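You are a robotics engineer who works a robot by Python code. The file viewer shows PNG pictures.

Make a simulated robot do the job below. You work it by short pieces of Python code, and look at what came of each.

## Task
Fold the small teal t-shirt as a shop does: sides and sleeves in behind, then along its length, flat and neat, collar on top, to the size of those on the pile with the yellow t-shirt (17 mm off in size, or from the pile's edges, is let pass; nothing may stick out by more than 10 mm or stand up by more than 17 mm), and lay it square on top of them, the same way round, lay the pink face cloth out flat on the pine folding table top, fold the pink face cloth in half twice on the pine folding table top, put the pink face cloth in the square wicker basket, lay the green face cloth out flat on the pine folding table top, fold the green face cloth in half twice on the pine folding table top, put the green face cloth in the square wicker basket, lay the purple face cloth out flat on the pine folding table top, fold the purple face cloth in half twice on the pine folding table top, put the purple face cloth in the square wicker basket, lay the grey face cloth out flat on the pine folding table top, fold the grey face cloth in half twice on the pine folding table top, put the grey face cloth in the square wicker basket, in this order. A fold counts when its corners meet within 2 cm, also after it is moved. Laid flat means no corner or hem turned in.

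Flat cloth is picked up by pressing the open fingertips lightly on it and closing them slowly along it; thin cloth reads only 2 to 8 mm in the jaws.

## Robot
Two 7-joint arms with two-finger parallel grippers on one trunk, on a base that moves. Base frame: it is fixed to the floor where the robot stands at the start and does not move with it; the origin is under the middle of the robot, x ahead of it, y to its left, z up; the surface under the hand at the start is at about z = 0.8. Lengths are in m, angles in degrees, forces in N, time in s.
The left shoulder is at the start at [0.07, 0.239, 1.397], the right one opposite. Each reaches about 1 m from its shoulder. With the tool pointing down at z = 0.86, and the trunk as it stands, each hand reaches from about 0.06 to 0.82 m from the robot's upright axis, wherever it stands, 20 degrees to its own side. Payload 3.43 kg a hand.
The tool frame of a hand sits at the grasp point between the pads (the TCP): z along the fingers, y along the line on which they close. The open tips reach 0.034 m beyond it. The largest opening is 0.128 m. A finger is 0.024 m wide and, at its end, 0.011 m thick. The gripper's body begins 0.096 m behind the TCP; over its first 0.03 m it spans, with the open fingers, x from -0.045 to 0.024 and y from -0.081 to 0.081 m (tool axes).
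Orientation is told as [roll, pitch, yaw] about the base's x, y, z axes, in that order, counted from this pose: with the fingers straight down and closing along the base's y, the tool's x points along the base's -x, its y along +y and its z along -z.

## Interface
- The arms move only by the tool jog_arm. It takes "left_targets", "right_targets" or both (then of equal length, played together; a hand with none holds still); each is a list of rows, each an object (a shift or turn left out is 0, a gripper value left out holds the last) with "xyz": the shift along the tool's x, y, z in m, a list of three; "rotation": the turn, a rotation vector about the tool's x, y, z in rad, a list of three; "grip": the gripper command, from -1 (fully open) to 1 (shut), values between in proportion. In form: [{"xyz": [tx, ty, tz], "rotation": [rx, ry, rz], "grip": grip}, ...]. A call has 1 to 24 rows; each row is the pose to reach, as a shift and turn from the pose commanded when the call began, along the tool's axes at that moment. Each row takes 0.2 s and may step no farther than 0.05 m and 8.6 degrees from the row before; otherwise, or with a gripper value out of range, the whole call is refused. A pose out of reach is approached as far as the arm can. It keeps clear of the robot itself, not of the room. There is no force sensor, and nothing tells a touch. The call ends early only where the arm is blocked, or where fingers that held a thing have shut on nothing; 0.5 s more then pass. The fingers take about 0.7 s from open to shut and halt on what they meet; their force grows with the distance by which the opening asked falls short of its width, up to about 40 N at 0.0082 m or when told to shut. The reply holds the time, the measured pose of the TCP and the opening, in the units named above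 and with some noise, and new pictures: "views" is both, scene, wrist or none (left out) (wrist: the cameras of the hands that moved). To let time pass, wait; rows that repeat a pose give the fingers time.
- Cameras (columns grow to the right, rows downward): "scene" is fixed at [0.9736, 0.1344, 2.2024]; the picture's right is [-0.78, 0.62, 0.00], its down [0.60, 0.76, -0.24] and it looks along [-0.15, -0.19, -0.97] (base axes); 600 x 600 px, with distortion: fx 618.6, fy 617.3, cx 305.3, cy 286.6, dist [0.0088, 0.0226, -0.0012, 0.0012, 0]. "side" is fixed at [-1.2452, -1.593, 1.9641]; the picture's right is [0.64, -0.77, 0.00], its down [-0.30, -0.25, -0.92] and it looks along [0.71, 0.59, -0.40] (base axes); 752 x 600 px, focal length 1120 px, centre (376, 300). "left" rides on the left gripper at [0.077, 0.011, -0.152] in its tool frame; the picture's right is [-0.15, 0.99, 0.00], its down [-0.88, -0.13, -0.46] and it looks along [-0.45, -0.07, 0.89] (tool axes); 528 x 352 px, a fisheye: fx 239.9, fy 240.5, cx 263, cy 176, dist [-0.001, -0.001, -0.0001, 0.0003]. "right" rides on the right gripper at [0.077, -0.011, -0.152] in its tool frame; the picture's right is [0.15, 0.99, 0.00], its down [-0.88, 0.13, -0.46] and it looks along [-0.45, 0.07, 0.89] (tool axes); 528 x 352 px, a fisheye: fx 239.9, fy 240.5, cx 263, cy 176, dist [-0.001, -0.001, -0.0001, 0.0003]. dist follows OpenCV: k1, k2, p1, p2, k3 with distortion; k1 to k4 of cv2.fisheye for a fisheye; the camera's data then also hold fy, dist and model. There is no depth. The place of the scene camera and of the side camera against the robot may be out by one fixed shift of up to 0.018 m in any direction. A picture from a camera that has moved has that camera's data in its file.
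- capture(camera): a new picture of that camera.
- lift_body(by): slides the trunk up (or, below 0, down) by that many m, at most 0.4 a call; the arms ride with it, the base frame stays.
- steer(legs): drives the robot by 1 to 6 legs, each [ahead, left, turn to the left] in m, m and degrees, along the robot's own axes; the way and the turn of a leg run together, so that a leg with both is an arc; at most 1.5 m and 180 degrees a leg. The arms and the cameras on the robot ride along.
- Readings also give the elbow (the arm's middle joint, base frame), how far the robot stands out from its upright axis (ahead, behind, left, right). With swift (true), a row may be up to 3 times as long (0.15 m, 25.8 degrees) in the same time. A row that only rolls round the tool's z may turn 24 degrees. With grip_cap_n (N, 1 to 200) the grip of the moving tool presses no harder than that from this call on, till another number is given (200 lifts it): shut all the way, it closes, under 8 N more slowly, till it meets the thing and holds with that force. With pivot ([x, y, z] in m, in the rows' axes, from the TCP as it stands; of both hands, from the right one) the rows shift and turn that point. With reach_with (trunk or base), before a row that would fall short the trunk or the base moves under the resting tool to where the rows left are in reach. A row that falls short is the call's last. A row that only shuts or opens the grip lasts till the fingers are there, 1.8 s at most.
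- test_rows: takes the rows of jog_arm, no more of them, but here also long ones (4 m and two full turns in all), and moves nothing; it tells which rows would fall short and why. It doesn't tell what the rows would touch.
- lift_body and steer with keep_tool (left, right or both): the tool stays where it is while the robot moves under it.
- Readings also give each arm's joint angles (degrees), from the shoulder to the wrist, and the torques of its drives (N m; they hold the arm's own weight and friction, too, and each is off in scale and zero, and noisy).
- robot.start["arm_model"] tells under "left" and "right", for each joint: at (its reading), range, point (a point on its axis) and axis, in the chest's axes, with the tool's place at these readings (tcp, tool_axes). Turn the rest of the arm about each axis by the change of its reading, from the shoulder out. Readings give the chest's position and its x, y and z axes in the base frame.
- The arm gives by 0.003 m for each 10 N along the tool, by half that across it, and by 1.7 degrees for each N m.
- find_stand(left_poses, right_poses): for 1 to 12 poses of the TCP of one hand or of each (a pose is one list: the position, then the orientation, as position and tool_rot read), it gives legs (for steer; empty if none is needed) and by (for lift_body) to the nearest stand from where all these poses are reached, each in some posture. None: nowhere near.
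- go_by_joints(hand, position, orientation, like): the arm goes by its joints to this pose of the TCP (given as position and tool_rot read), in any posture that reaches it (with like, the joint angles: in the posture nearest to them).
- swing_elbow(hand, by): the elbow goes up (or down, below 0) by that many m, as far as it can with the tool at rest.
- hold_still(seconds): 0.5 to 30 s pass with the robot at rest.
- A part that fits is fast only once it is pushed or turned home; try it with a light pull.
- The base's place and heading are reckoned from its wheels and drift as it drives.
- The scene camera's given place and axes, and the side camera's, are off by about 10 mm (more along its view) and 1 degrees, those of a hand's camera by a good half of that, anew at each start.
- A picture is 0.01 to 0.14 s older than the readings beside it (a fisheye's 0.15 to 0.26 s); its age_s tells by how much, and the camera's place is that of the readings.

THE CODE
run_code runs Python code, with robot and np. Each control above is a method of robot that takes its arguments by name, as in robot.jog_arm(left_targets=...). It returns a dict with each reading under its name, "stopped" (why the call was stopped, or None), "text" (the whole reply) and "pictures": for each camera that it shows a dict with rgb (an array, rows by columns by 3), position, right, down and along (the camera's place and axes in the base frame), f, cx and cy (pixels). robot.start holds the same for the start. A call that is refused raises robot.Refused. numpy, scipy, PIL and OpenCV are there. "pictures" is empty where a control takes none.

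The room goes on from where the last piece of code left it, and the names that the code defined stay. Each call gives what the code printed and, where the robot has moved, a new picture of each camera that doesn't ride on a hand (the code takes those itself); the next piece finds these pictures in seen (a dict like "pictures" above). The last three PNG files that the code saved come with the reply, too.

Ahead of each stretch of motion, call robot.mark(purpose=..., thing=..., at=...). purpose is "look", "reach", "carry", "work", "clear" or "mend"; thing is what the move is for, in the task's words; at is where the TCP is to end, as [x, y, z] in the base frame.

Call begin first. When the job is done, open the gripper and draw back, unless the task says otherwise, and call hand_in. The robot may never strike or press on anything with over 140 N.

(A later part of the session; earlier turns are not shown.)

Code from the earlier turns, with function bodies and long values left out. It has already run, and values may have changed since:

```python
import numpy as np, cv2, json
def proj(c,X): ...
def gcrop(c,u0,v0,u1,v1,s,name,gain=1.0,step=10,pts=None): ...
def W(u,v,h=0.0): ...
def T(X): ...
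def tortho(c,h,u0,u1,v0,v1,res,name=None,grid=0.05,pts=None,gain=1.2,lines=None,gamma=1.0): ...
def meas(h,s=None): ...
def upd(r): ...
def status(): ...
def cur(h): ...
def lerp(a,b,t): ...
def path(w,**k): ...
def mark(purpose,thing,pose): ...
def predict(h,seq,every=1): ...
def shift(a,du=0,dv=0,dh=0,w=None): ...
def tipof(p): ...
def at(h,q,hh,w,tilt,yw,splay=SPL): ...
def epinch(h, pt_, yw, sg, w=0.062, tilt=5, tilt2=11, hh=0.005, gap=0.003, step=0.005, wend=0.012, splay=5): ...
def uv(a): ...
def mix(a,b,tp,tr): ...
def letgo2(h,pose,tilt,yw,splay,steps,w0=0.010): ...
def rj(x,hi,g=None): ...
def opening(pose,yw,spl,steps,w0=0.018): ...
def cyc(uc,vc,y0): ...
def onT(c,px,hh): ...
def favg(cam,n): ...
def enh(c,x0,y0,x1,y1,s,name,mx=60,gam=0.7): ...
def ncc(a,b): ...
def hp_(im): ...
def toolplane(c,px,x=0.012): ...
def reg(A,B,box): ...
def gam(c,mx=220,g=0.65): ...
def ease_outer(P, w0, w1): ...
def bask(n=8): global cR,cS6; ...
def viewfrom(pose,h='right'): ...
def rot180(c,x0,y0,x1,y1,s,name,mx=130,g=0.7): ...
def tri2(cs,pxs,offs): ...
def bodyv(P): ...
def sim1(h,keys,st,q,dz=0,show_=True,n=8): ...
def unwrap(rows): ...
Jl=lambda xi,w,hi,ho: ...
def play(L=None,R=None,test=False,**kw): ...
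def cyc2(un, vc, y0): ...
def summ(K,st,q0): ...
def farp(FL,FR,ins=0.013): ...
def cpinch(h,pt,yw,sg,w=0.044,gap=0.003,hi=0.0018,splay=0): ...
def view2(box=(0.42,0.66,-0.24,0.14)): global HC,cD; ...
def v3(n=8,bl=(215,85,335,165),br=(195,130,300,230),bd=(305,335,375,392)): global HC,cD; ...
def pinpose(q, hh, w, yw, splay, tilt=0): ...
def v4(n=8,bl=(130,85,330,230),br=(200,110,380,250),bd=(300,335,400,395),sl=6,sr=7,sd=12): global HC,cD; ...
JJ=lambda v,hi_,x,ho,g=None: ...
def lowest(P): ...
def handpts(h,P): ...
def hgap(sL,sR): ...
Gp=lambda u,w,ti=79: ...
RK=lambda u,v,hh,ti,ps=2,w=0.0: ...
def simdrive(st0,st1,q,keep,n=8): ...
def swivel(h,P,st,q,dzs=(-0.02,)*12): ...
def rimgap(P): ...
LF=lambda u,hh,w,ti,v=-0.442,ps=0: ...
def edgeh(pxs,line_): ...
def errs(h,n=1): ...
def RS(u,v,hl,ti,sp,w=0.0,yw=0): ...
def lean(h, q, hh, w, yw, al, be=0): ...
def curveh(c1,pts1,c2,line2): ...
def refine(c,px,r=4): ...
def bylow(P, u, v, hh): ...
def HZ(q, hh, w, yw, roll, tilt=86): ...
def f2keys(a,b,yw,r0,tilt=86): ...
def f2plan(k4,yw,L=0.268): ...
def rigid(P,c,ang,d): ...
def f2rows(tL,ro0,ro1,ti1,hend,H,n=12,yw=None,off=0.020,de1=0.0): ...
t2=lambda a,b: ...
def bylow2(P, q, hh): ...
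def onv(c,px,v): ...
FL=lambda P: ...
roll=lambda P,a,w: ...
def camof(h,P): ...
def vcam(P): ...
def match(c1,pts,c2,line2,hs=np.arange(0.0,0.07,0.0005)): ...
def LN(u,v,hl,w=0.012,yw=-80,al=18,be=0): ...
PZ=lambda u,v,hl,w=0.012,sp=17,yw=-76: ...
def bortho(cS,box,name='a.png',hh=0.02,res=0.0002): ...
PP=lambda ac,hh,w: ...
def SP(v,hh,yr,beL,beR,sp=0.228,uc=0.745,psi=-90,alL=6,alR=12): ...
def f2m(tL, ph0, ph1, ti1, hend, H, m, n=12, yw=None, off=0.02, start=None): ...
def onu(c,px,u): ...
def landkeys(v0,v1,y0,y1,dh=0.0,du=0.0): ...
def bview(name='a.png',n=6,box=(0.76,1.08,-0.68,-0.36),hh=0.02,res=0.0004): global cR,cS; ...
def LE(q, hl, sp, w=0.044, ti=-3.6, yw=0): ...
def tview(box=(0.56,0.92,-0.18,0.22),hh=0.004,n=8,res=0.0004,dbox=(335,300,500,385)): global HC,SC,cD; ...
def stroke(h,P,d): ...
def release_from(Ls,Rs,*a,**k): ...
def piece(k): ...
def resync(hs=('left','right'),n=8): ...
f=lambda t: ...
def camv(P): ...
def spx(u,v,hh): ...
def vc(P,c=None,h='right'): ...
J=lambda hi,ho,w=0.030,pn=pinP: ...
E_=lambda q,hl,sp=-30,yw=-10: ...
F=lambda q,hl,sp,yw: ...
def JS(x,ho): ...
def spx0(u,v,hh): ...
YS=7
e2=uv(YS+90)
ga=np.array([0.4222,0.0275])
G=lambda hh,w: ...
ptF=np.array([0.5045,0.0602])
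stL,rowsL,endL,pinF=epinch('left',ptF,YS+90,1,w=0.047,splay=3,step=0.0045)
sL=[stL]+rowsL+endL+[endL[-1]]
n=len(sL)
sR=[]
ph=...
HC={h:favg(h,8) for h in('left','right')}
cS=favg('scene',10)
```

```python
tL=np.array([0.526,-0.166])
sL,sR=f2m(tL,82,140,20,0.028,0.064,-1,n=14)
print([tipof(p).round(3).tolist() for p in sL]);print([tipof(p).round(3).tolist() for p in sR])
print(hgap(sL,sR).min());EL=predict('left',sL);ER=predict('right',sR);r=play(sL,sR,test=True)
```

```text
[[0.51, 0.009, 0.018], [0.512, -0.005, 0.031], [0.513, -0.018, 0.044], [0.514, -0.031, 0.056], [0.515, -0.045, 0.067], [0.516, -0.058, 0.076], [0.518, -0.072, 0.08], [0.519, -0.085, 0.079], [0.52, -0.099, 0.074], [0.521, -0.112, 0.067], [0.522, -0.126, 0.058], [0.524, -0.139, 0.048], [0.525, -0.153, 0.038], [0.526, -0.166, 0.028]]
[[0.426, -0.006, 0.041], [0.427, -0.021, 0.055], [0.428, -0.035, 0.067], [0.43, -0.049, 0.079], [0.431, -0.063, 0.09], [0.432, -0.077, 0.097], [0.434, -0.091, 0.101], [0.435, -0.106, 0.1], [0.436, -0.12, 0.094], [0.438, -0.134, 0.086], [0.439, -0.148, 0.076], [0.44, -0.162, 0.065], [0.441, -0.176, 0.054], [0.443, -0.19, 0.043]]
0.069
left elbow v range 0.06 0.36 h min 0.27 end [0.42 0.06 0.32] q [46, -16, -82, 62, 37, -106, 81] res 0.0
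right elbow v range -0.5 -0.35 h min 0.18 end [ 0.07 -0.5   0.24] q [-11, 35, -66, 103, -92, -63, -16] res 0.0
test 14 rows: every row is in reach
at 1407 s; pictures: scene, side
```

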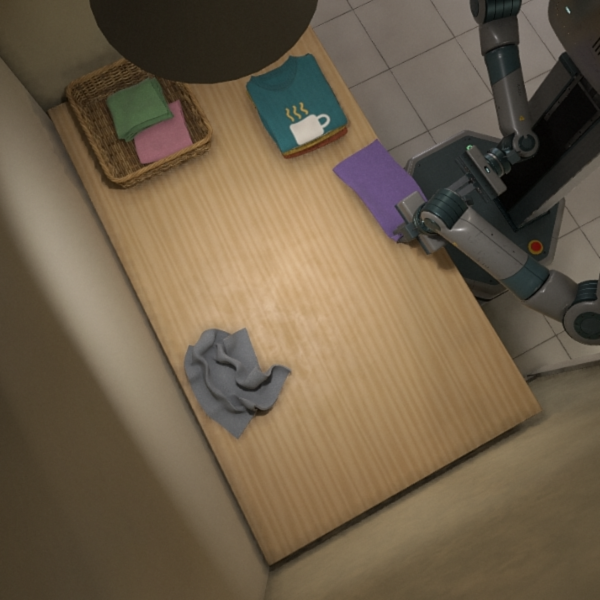

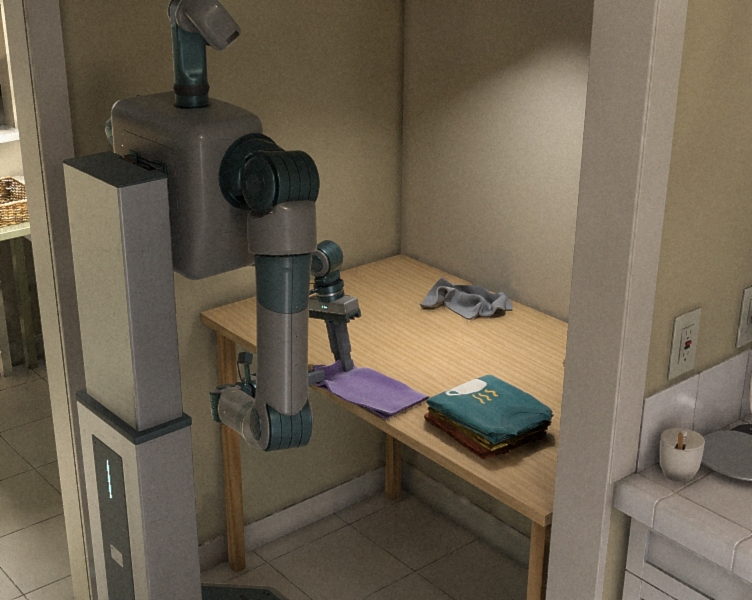

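```python
tL=np.array([0.5245,-0.166])
sL,sR=f2m(tL,82,140,20,0.028,0.062,-1,n=14)
r=play(sL,sR,grip_cap_n=30);status()
HC={h:favg(h,8) for h in('left','right')}
gcrop(gam(HC['left'],210,0.75),140,0,370,220,4,'e.png',1.0,10)
gcrop(gam(HC['right'],215,0.7),160,50,360,280,4,'f.png',1.0,10)
cS=favg('scene',10);tortho(gam(cS,215,1.0),0.008,0.40,0.60,-0.28,0.0,0.00025,'a.png',gain=1.0,grid=0.01)
```

```text
left tcp [ 0.5235 -0.1798  0.0612] err [-0.6 -2.1  1.3] ori [ 6.5 19.9 -0.6] w 0.0078 elbow [0.45 0.07 0.35] q [52, -15, -92, 65, 50, -102, 89]
right tcp [ 0.4096 -0.1952  0.0458] err [ 2.  -1.3 -0.6] ori [130.7   7.4 -84. ] w 0.0049 elbow [ 0.08 -0.5   0.24] q [-11, 35, -67, 103, -93, -63, -16]
t 1410.2 stopped None chest z 1.397
at 1410 s; pictures: scene, side, e.png, f.png, a.png
```

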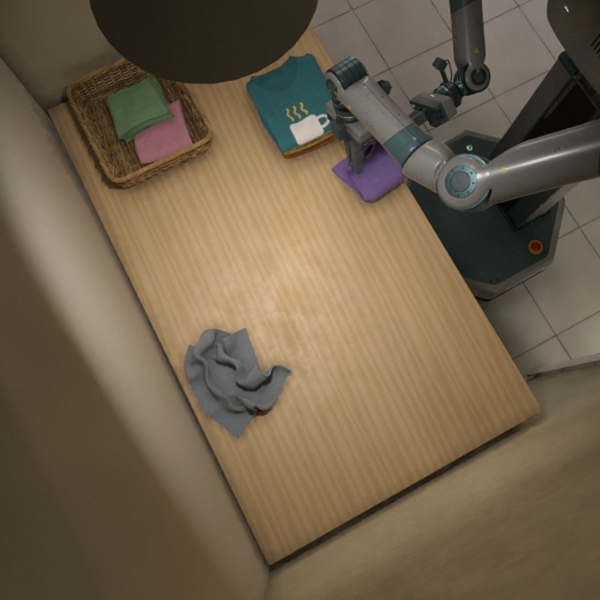

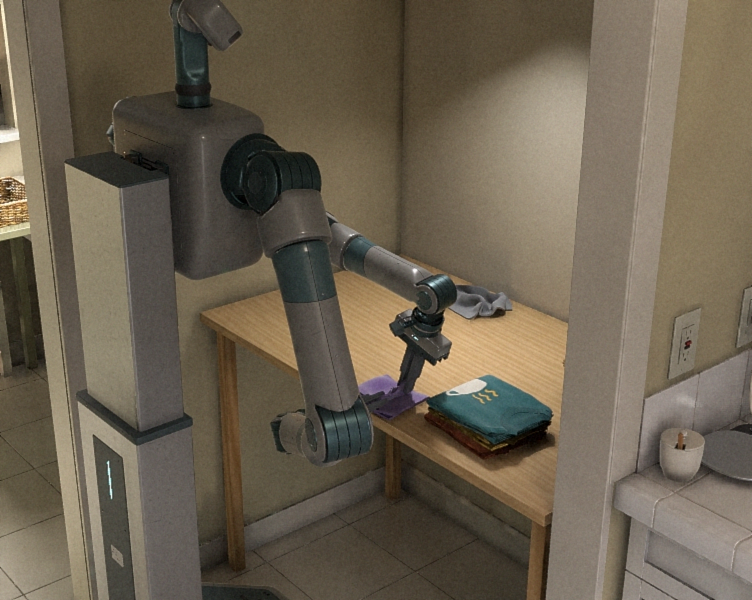

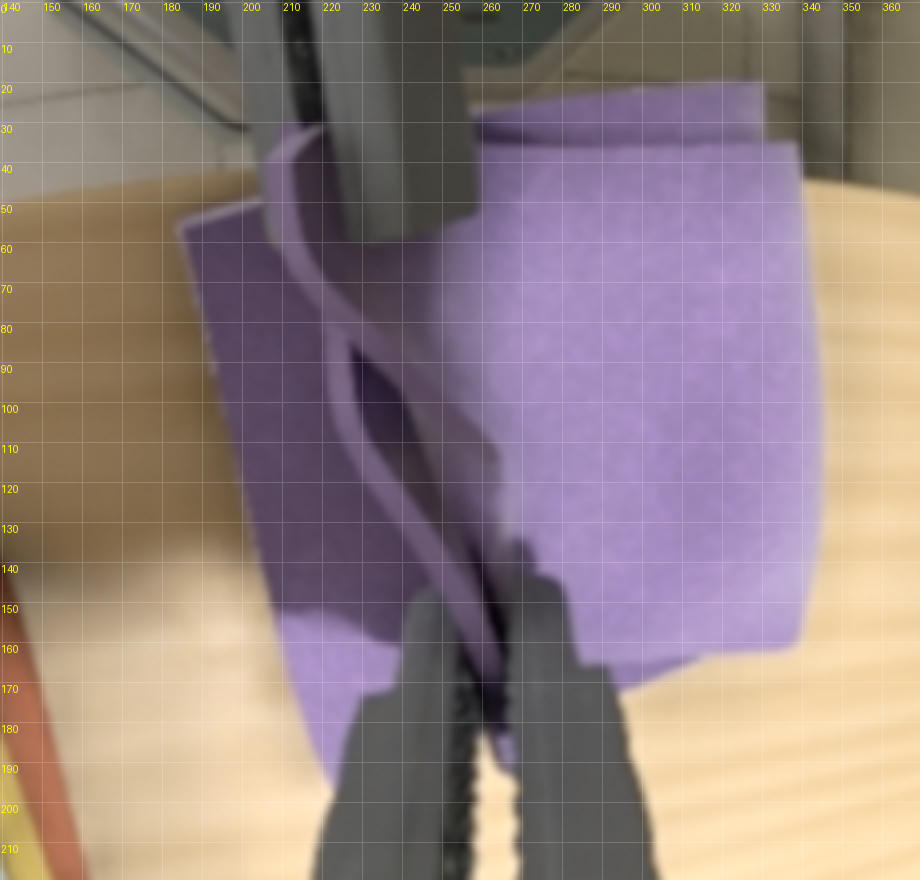

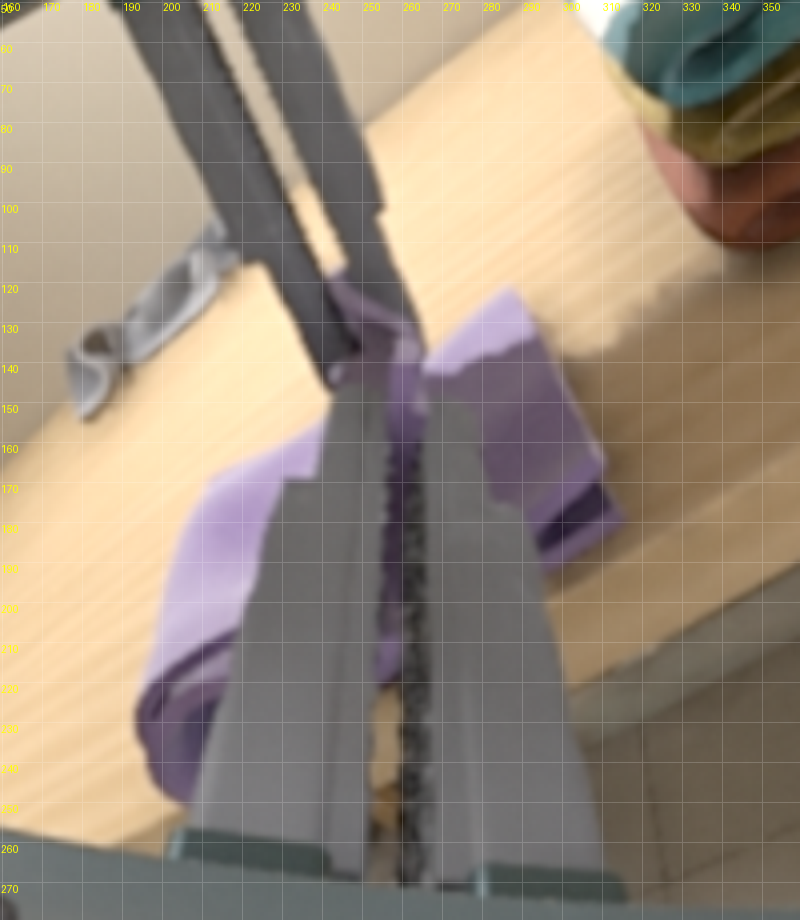

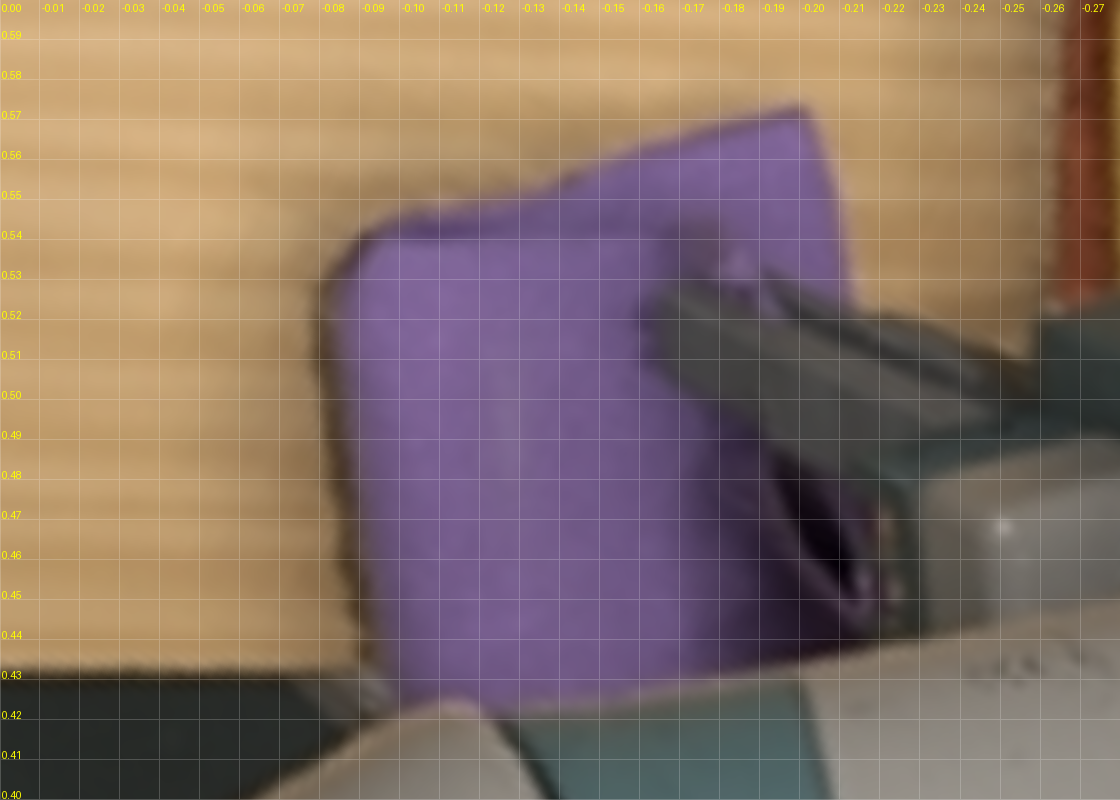

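```python
K2,res=t2((183.5,56.5),(309.5,165));print('k2',K2,res,'by left',onT(HC['left'],(183.5,56.5),0.012).round(4))
print('k1 by right',[onT(HC['right'],(314,179.5),h_).round(4) for h_ in (0.002,0.004)])
print('held corner',t2((211,30),(258,138)),t2((219,30),(254,140)))
print('crease corner lower',onT(HC['right'],(287,121),0.008).round(4),'upper',t2((265,191),(241,117)))
print(tipof(cur('left')),tipof(cur('right')))
gcrop(gam(HC['left'],170,0.7),175,15,245,75,14,'e.png',1.0,5)
gcrop(gam(HC['right'],170,0.7),230,110,320,200,10,'f.png',1.0,5)
```

```text
k2 [ 0.4394 -0.2227  0.0143] [0.001, 0.001] by left [ 0.4391 -0.2216  0.012 ]
k1 by right [array([ 0.4368, -0.2194,  0.002 ]), array([ 0.434 , -0.2202,  0.004 ])]
held corner (array([ 0.4281, -0.2096,  0.0623]), [0.0026, 0.0026]) (array([ 0.4286, -0.2058,  0.0628]), [0.0031, 0.0031])
crease corner lower [ 0.5636 -0.2058  0.008 ] upper (array([ 0.5388, -0.1754,  0.0552]), [0.0013, 0.0013])
[ 0.5245 -0.166   0.028 ] [ 0.44109784 -0.18972361  0.0428629 ]
at 1410 s; pictures: e.png, f.png
```

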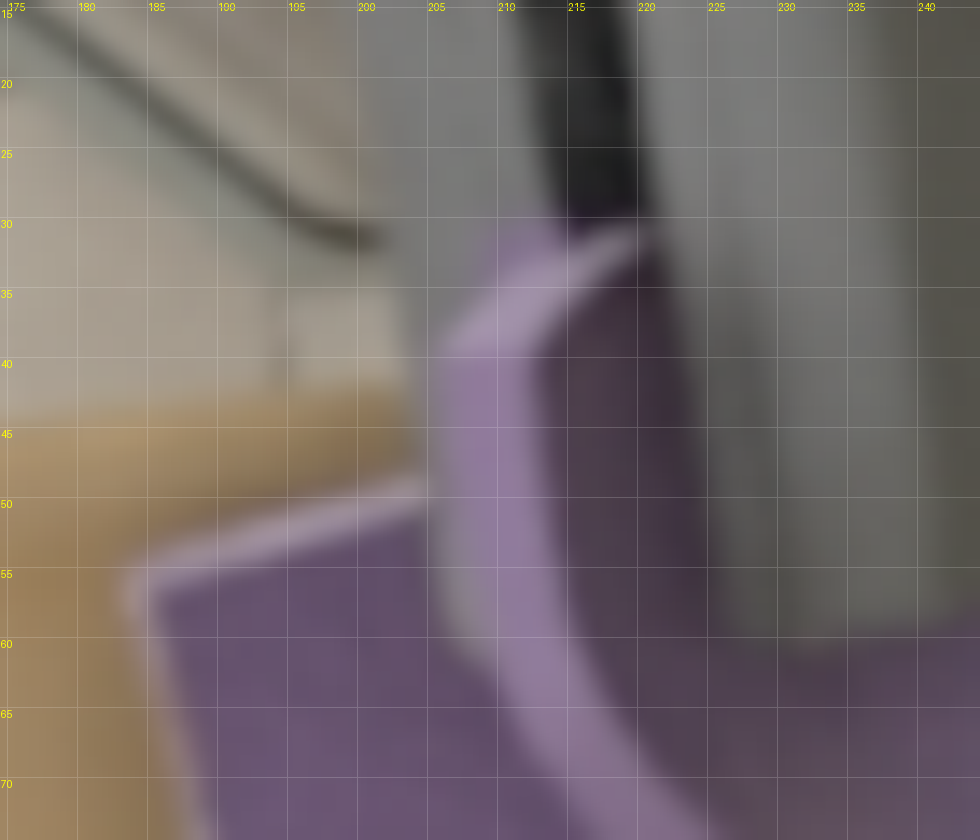

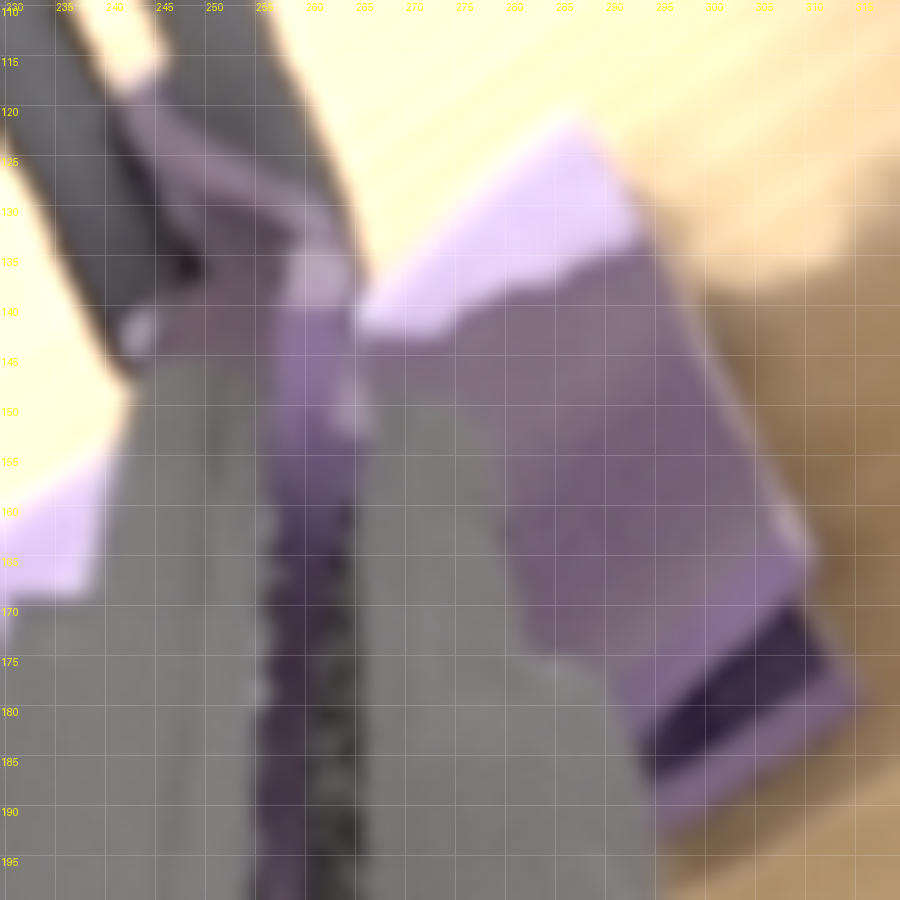

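```python
print('k4',t2((209,39),(260,138)))
YS=8;e1=uv(YS);e2=uv(YS+90)
gb=np.array([0.4518,-0.1977])
Lc,Rc=cur('left'),cur('right')
L1=shift(Lc,0.0115,-0.002,0);R1=shift(Rc,0.009,-0.002,0)
sL=[shift(lerp(Lc,L1,0.4),dh=0.004),shift(lerp(Lc,L1,0.85),dh=0.003),shift(L1,dh=-0.002)];sR=[shift(lerp(Rc,R1,0.4),dh=0.003),shift(lerp(Rc,R1,0.85),dh=0.002),R1]
Ld=shift(L1,dh=-0.006)
rel=letgo2('left',Ld,20,97,3,[(0,0.001,0.018,20),(0.003,0.002,0.032,19),(0.012,0.004,0.044,17),(0.026,0.008,0.052,14),(0.038,0.018,0.054,11),(0.040,0.038,0.052,8)],w0=0.008)
sL+=[Ld]+rel
Rt=HZ(gb,0.030,0,YS,8,84);sR+=[R1,R1]+[mix(R1,Rt,t**1.2,t) for t in np.linspace(0.2,1,5)]
print(len(sL),len(sR),hgap(sL,sR).min(),[bodyv(P).round(3) for P in sL][-3:]);EL=predict('left',sL);ER=predict('right',sR);r=play(sL,sR,test=True)
if 'every row' in r['text']:
    mark('work','purple face cloth',Rt);r=play(sL,sR);status()
    HC={h:favg(h,10) for h in('left','right')}
    gcrop(gam(HC['left'],210,0.75),170,10,400,210,5,'e.png',1.0,10)
    gcrop(gam(HC['right'],215,0.7),190,70,330,270,5,'f.png',1.0,10)
    cS=favg('scene',10);tortho(gam(cS,215,1.0),0.014,0.40,0.60,-0.28,0.0,0.00025,'a.png',gain=1.0,grid=0.01)
```

```text
k4 (array([ 0.4327, -0.2099,  0.0596]), [0.0018, 0.0018])
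10 10 0.071 [np.float64(-0.293), np.float64(-0.296), np.float64(-0.291)]
left elbow v range 0.05 0.11 h min 0.35 end [0.46 0.11 0.36] q [54, -9, -87, 75, 51, -97, 90] res 0.0002
right elbow v range -0.5 -0.5 h min 0.23 end [ 0.09 -0.5   0.24] q [-9, 36, -67, 100, -92, -62, 18] res 0.0001
test 10 rows: every row is in reach
left tcp [ 0.5372 -0.1912  0.0961] err [ 0.2 -0.4  0.2] ori [ 6.8  8.4 -2.1] w 0.0519 elbow [0.46 0.11 0.36] q [54, -9, -88, 76, 51, -97, 91]
right tcp [ 0.4192 -0.2024  0.0327] err [ 0.8  0.  -0.9] ori [ 98.9   8.1 -84.1] w 0.0049 elbow [ 0.09 -0.5   0.24] q [-9, 36, -68, 100, -93, -63, 19]
t 1413.4 stopped None chest z 1.3968
at 1413 s; pictures: scene, side, e.png, f.png, a.png
```

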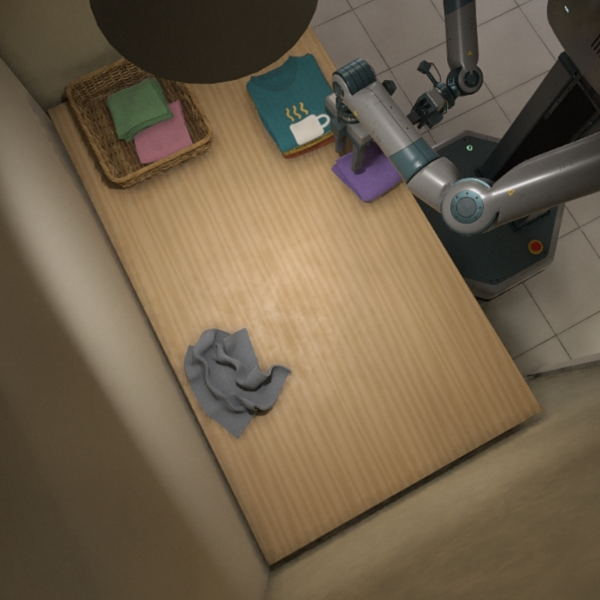

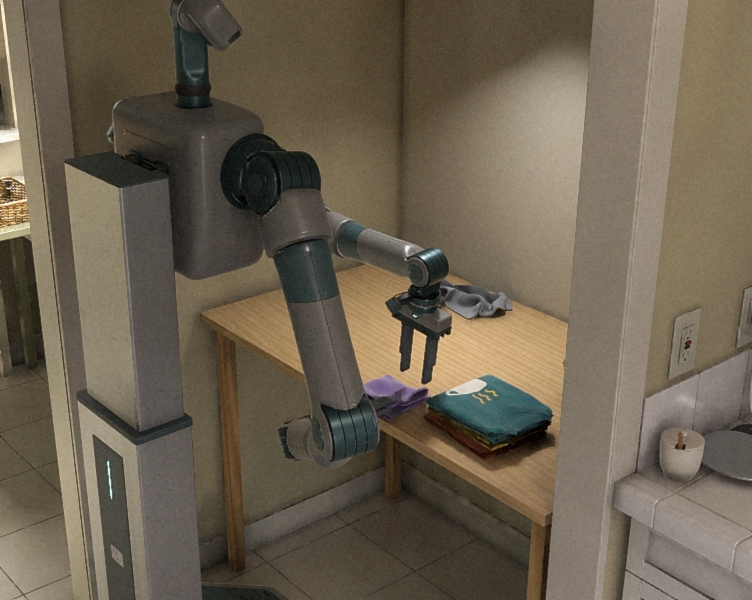

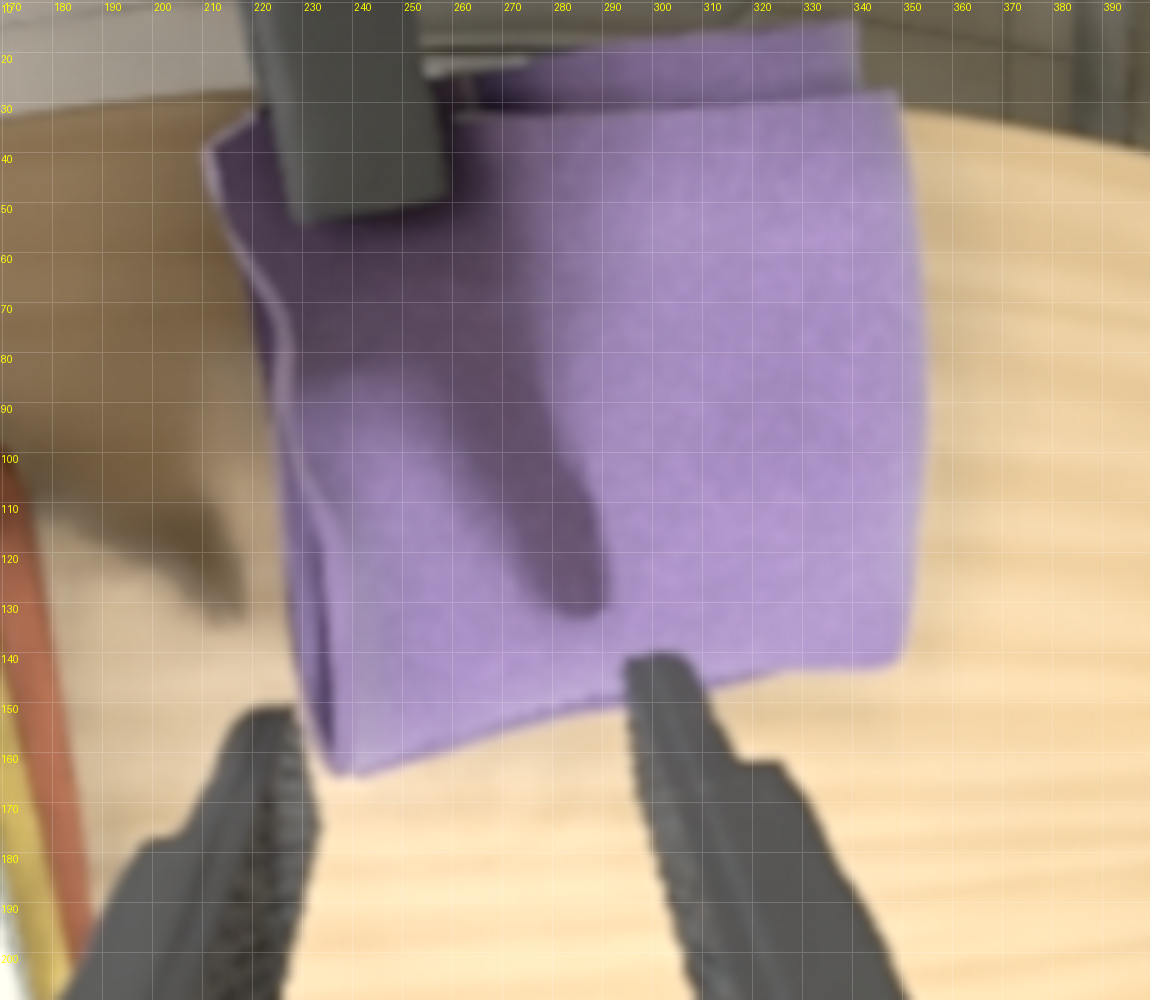

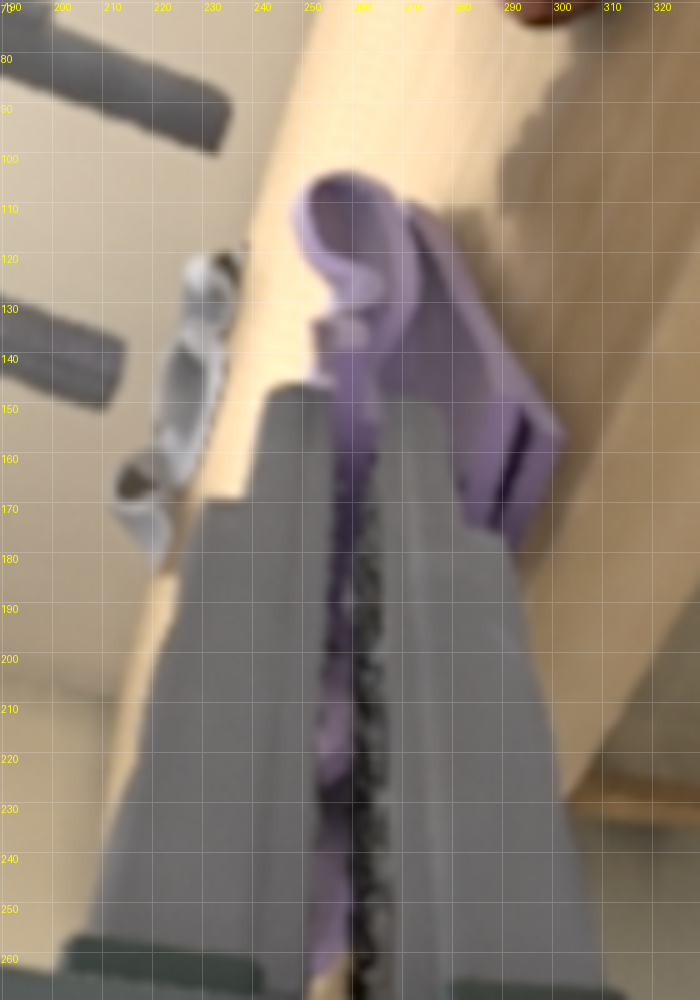

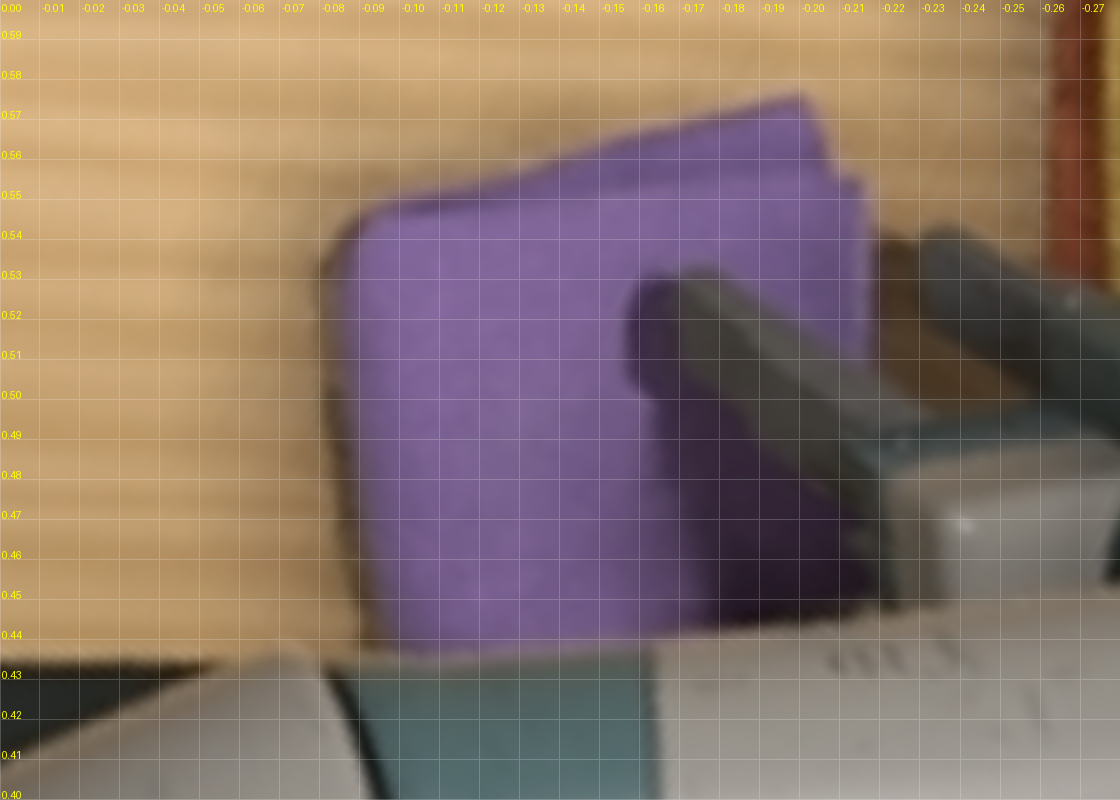

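```python
print('k4',t2((211,39),(258,135)),t2((211,39),(255,135)))
print('upper crease',t2((236,165),(257,104)))
print('k2',[onT(HC['right'],(295,150),h_).round(4) for h_ in(0.008,0.010,0.012)],'k1',[onT(HC['right'],(302,157),h_).round(4) for h_ in(0.002,0.004)])
for nm,px,hh in (('tube near inner',(340,14),0.02),('tube near outer',(348,28),0.02),('tube far',(350,142),0.02),('outer hem mid',(280,32),0.025),('inner hem',(285,19),0.02)): print(nm,onT(HC['left'],px,hh).round(4))
print('upper crease scene',tri2([HC['left'],cS],[(236,165),spx(0.555,-0.215,0.014) if False else proj(cS,W(0.555,-0.215,0.014)[None])[0]],[(0,0),(0.004,-0.002)]))
print('lower crease',tri2([HC['right'],cS],[(270,110),proj(cS,W(0.5755,-0.2,0.014)[None])[0]],[(0,0),(0.004,-0.002)]))
cD=favg('side',12);gcrop(gam(cD,215,0.9),355,365,440,425,14,'d.png',1.0,5)
```

```text
k4 (array([ 0.4428, -0.2238,  0.0365]), [0.0021, 0.0021]) (array([ 0.4428, -0.2235,  0.0385]), [0.0019, 0.0019])
upper crease (array([ 0.5607, -0.2089,  0.0277]), [0.0003, 0.0003])
k2 [array([ 0.4403, -0.2233,  0.008 ]), array([ 0.4351, -0.2259,  0.01  ]), array([ 0.43  , -0.2285,  0.012 ])] k1 [array([ 0.4372, -0.2209,  0.002 ]), array([ 0.4327, -0.2233,  0.004 ])]
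tube near inner [ 0.415  -0.1047  0.02  ]
tube near outer [ 0.4281 -0.0961  0.02  ]
tube far [ 0.5478 -0.0846  0.02  ]
outer hem mid [ 0.4373 -0.1637  0.025 ]
inner hem [ 0.4246 -0.1579  0.02  ]
upper crease scene (array([ 0.5569, -0.2073,  0.0334]), [0.0016, 0.0016])
lower crease (array([ 0.5705, -0.2016,  0.0083]), [0.0015, 0.0015])
at 1413 s; pictures: d.png
```

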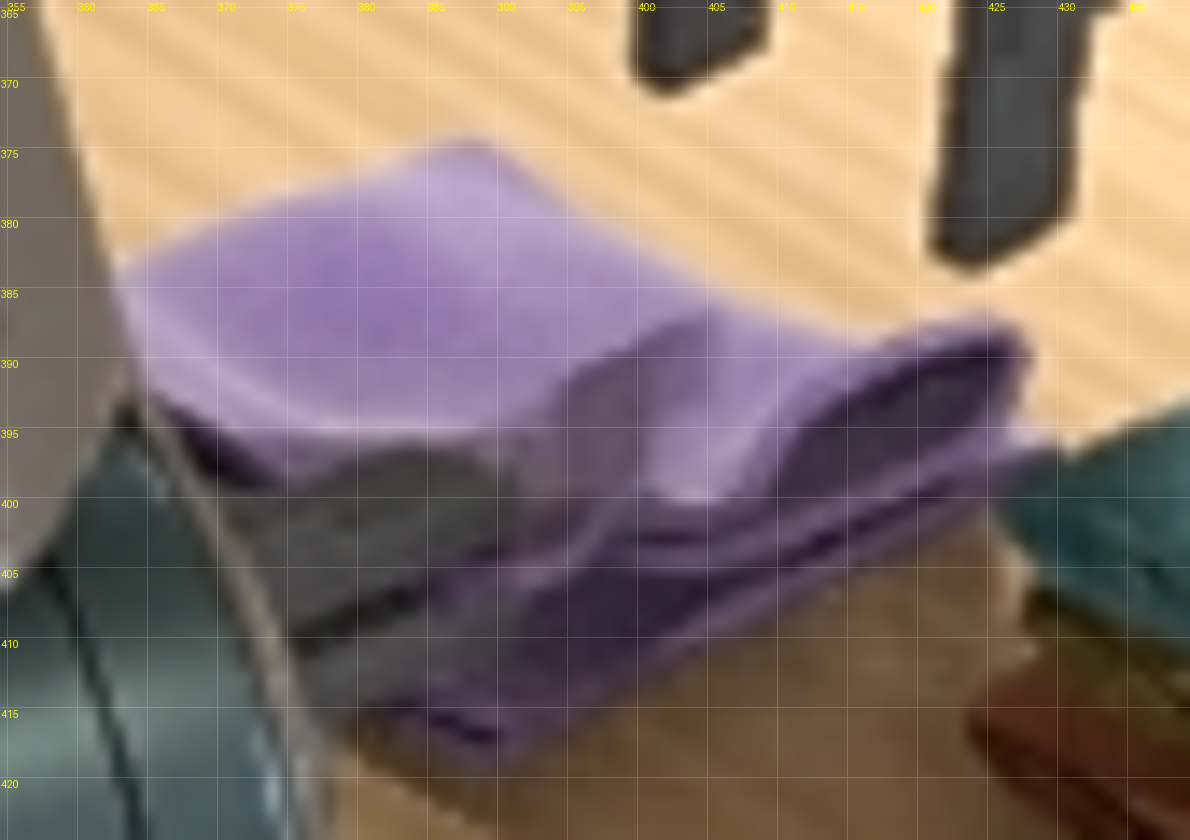

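```python
p,R,_=cur('right');pm,Rm=meas('right')[:2]
for x in(0.012,-0.012):
    for yy in (0.0135,-0.0135,0.0025,-0.0025):
        X=pm+Rm@np.array([x,yy,0.034]);print(x,yy,T(X).round(4),proj(HC['left'],X[None])[0].round(1))
for z in (0.034,0.024,0.014,0.004):
    X=pm+Rm@np.array([0.0224,0.0,z]);print(z,T(X).round(4),proj(HC['left'],X[None])[0].round(1),proj(HC['right'],X[None])[0].round(1))
gcrop(gam(HC['left'],150,0.7),200,10,290,70,13,'e.png',1.0,5)
gcrop(gam(HC['right'],170,0.7),240,110,310,185,13,'f.png',1.0,5)
```

```text
0.012 0.0135 [ 0.4534 -0.2114  0.0176] [225.   51.8]
0.012 -0.0135 [ 0.4556 -0.2073  0.0442] [230.2  53.8]
0.012 0.0025 [ 0.4543 -0.2097  0.0284] [227.   52.6]
0.012 -0.0025 [ 0.4547 -0.209   0.0334] [227.9  52.9]
-0.012 0.0135 [ 0.4497 -0.1879  0.0143] [251.1  46.4]
-0.012 -0.0135 [ 0.4519 -0.1838  0.0409] [259.6  47.9]
-0.012 0.0025 [ 0.4506 -0.1863  0.0251] [254.3  46.9]
-0.012 -0.0025 [ 0.451  -0.1855  0.03  ] [255.9  47.2]
0.034 [ 0.4561 -0.2195  0.0324] [215.2  55.6] [260.2 136. ]
0.024 [ 0.4463 -0.2209  0.0334] [212.7  44.2] [260.1 140.2]
0.014 [ 0.4364 -0.2223  0.0344] [210.3  32.8] [260.  144.8]
0.004 [ 0.4266 -0.2237  0.0354] [207.9  21.3] [259.8 150. ]
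at 1413 s; pictures: e.png, f.png
```

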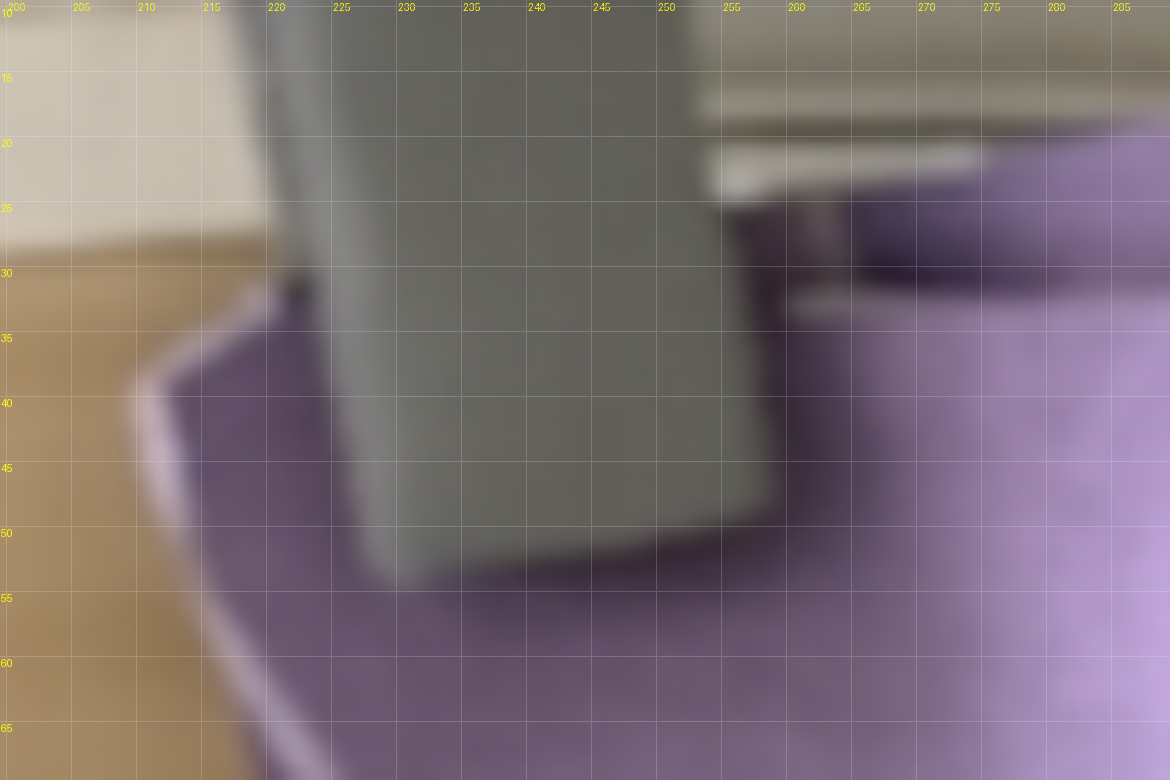

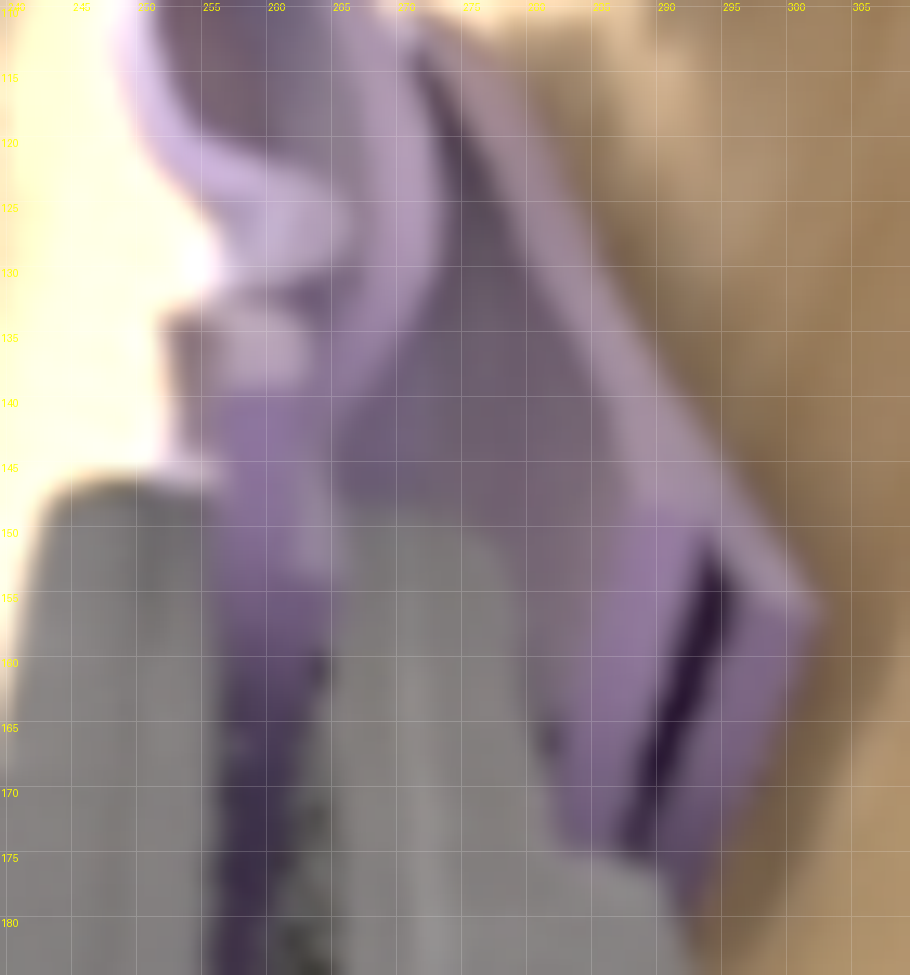

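```python
pc_=np.array([0.5105,-0.153])
PIN=at('left',pc_,0.0155,0.052,0,98,3)
sL=path([cur('left'),shift(PIN,dh=0.02),PIN],step=0.014)
q0_=tipof(cur('right'))[:2];q=q0_+np.array([-0.003,-0.0015])
n=len(sL);sR=[HZ(q0_+(q-q0_)*min(1,(i+1)/2),0.030,0,YS,8,84) for i in range(n-2)]+[HZ(q,0.028,0,YS,6,84),HZ(q,0.026,0,YS,4,84)]
sR+=[HZ(q,0.029,0.012,YS,2,84),HZ(q-0.002*e1,0.032,0.018,YS,1,84),HZ(q-0.012*e1,0.0325,0.020,YS,0,84),HZ(q-0.028*e1,0.032,0.022,YS,0,84),HZ(q-0.048*e1,0.029,0.032,7,0,82),HZ(q-0.066*e1+np.array([0,0.012]),0.02,0.05,5,0,80),RK(0.370,-0.190,0.0115,79,4,0.064)]
sL=sL+[PIN]*(len(sR)-3-len(sL))+[shift(PIN,dh=0.006),shift(PIN,dh=0.016),shift(PIN,dh=0.026)]
print(len(sL),len(sR),hgap(sL,sR).min());predict('right',sR);predict('left',sL);r=play(sL,sR,test=True)
if 'every row' in r['text']:
    mark('clear','purple face cloth',sR[-1]);r=play(sL,sR);r=robot.hold_still(seconds=1.0);upd(r);status()
    HC={h:favg(h,10) for h in('left','right')}
    gcrop(gam(HC['left'],200,0.7),150,10,380,210,5,'e.png',1.0,10)
    gcrop(gam(HC['right'],215,0.7),200,60,310,240,6,'f.png',1.0,10)
    cS=favg('scene',10);tortho(gam(cS,215,1.0),0.014,0.40,0.60,-0.28,0.0,0.00025,'a.png',gain=1.0,grid=0.01)
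```

```text
14 14 0.052
right elbow v range -0.51 -0.49 h min 0.24 end [ 0.04 -0.49  0.24] q [-17, 33, -69, 101, -93, -69, 23] res 0.0001
left elbow v range 0.11 0.18 h min 0.32 end [0.45 0.18 0.33] q [50, 1, -87, 90, 47, -91, 94] res 0.0002
test 14 rows: every row is in reach
left tcp [ 0.5084 -0.1529  0.0757] err [-0.3  0.4  0.2] ori [ 8.   0.3 -3.1] w 0.0519 elbow [0.45 0.18 0.32] q [50, 1, -88, 91, 47, -92, 95]
right tcp [ 0.3376 -0.1919  0.0175] err [ 0.9  0.5 -0.5] ori [ 90.4   4.2 -79. ] w 0.0641 elbow [ 0.04 -0.49  0.24] q [-17, 34, -69, 101, -93, -69, 24]
t 1417.8 stopped None chest z 1.3968
at 1418 s; pictures: scene, side, e.png, f.png, a.png
```

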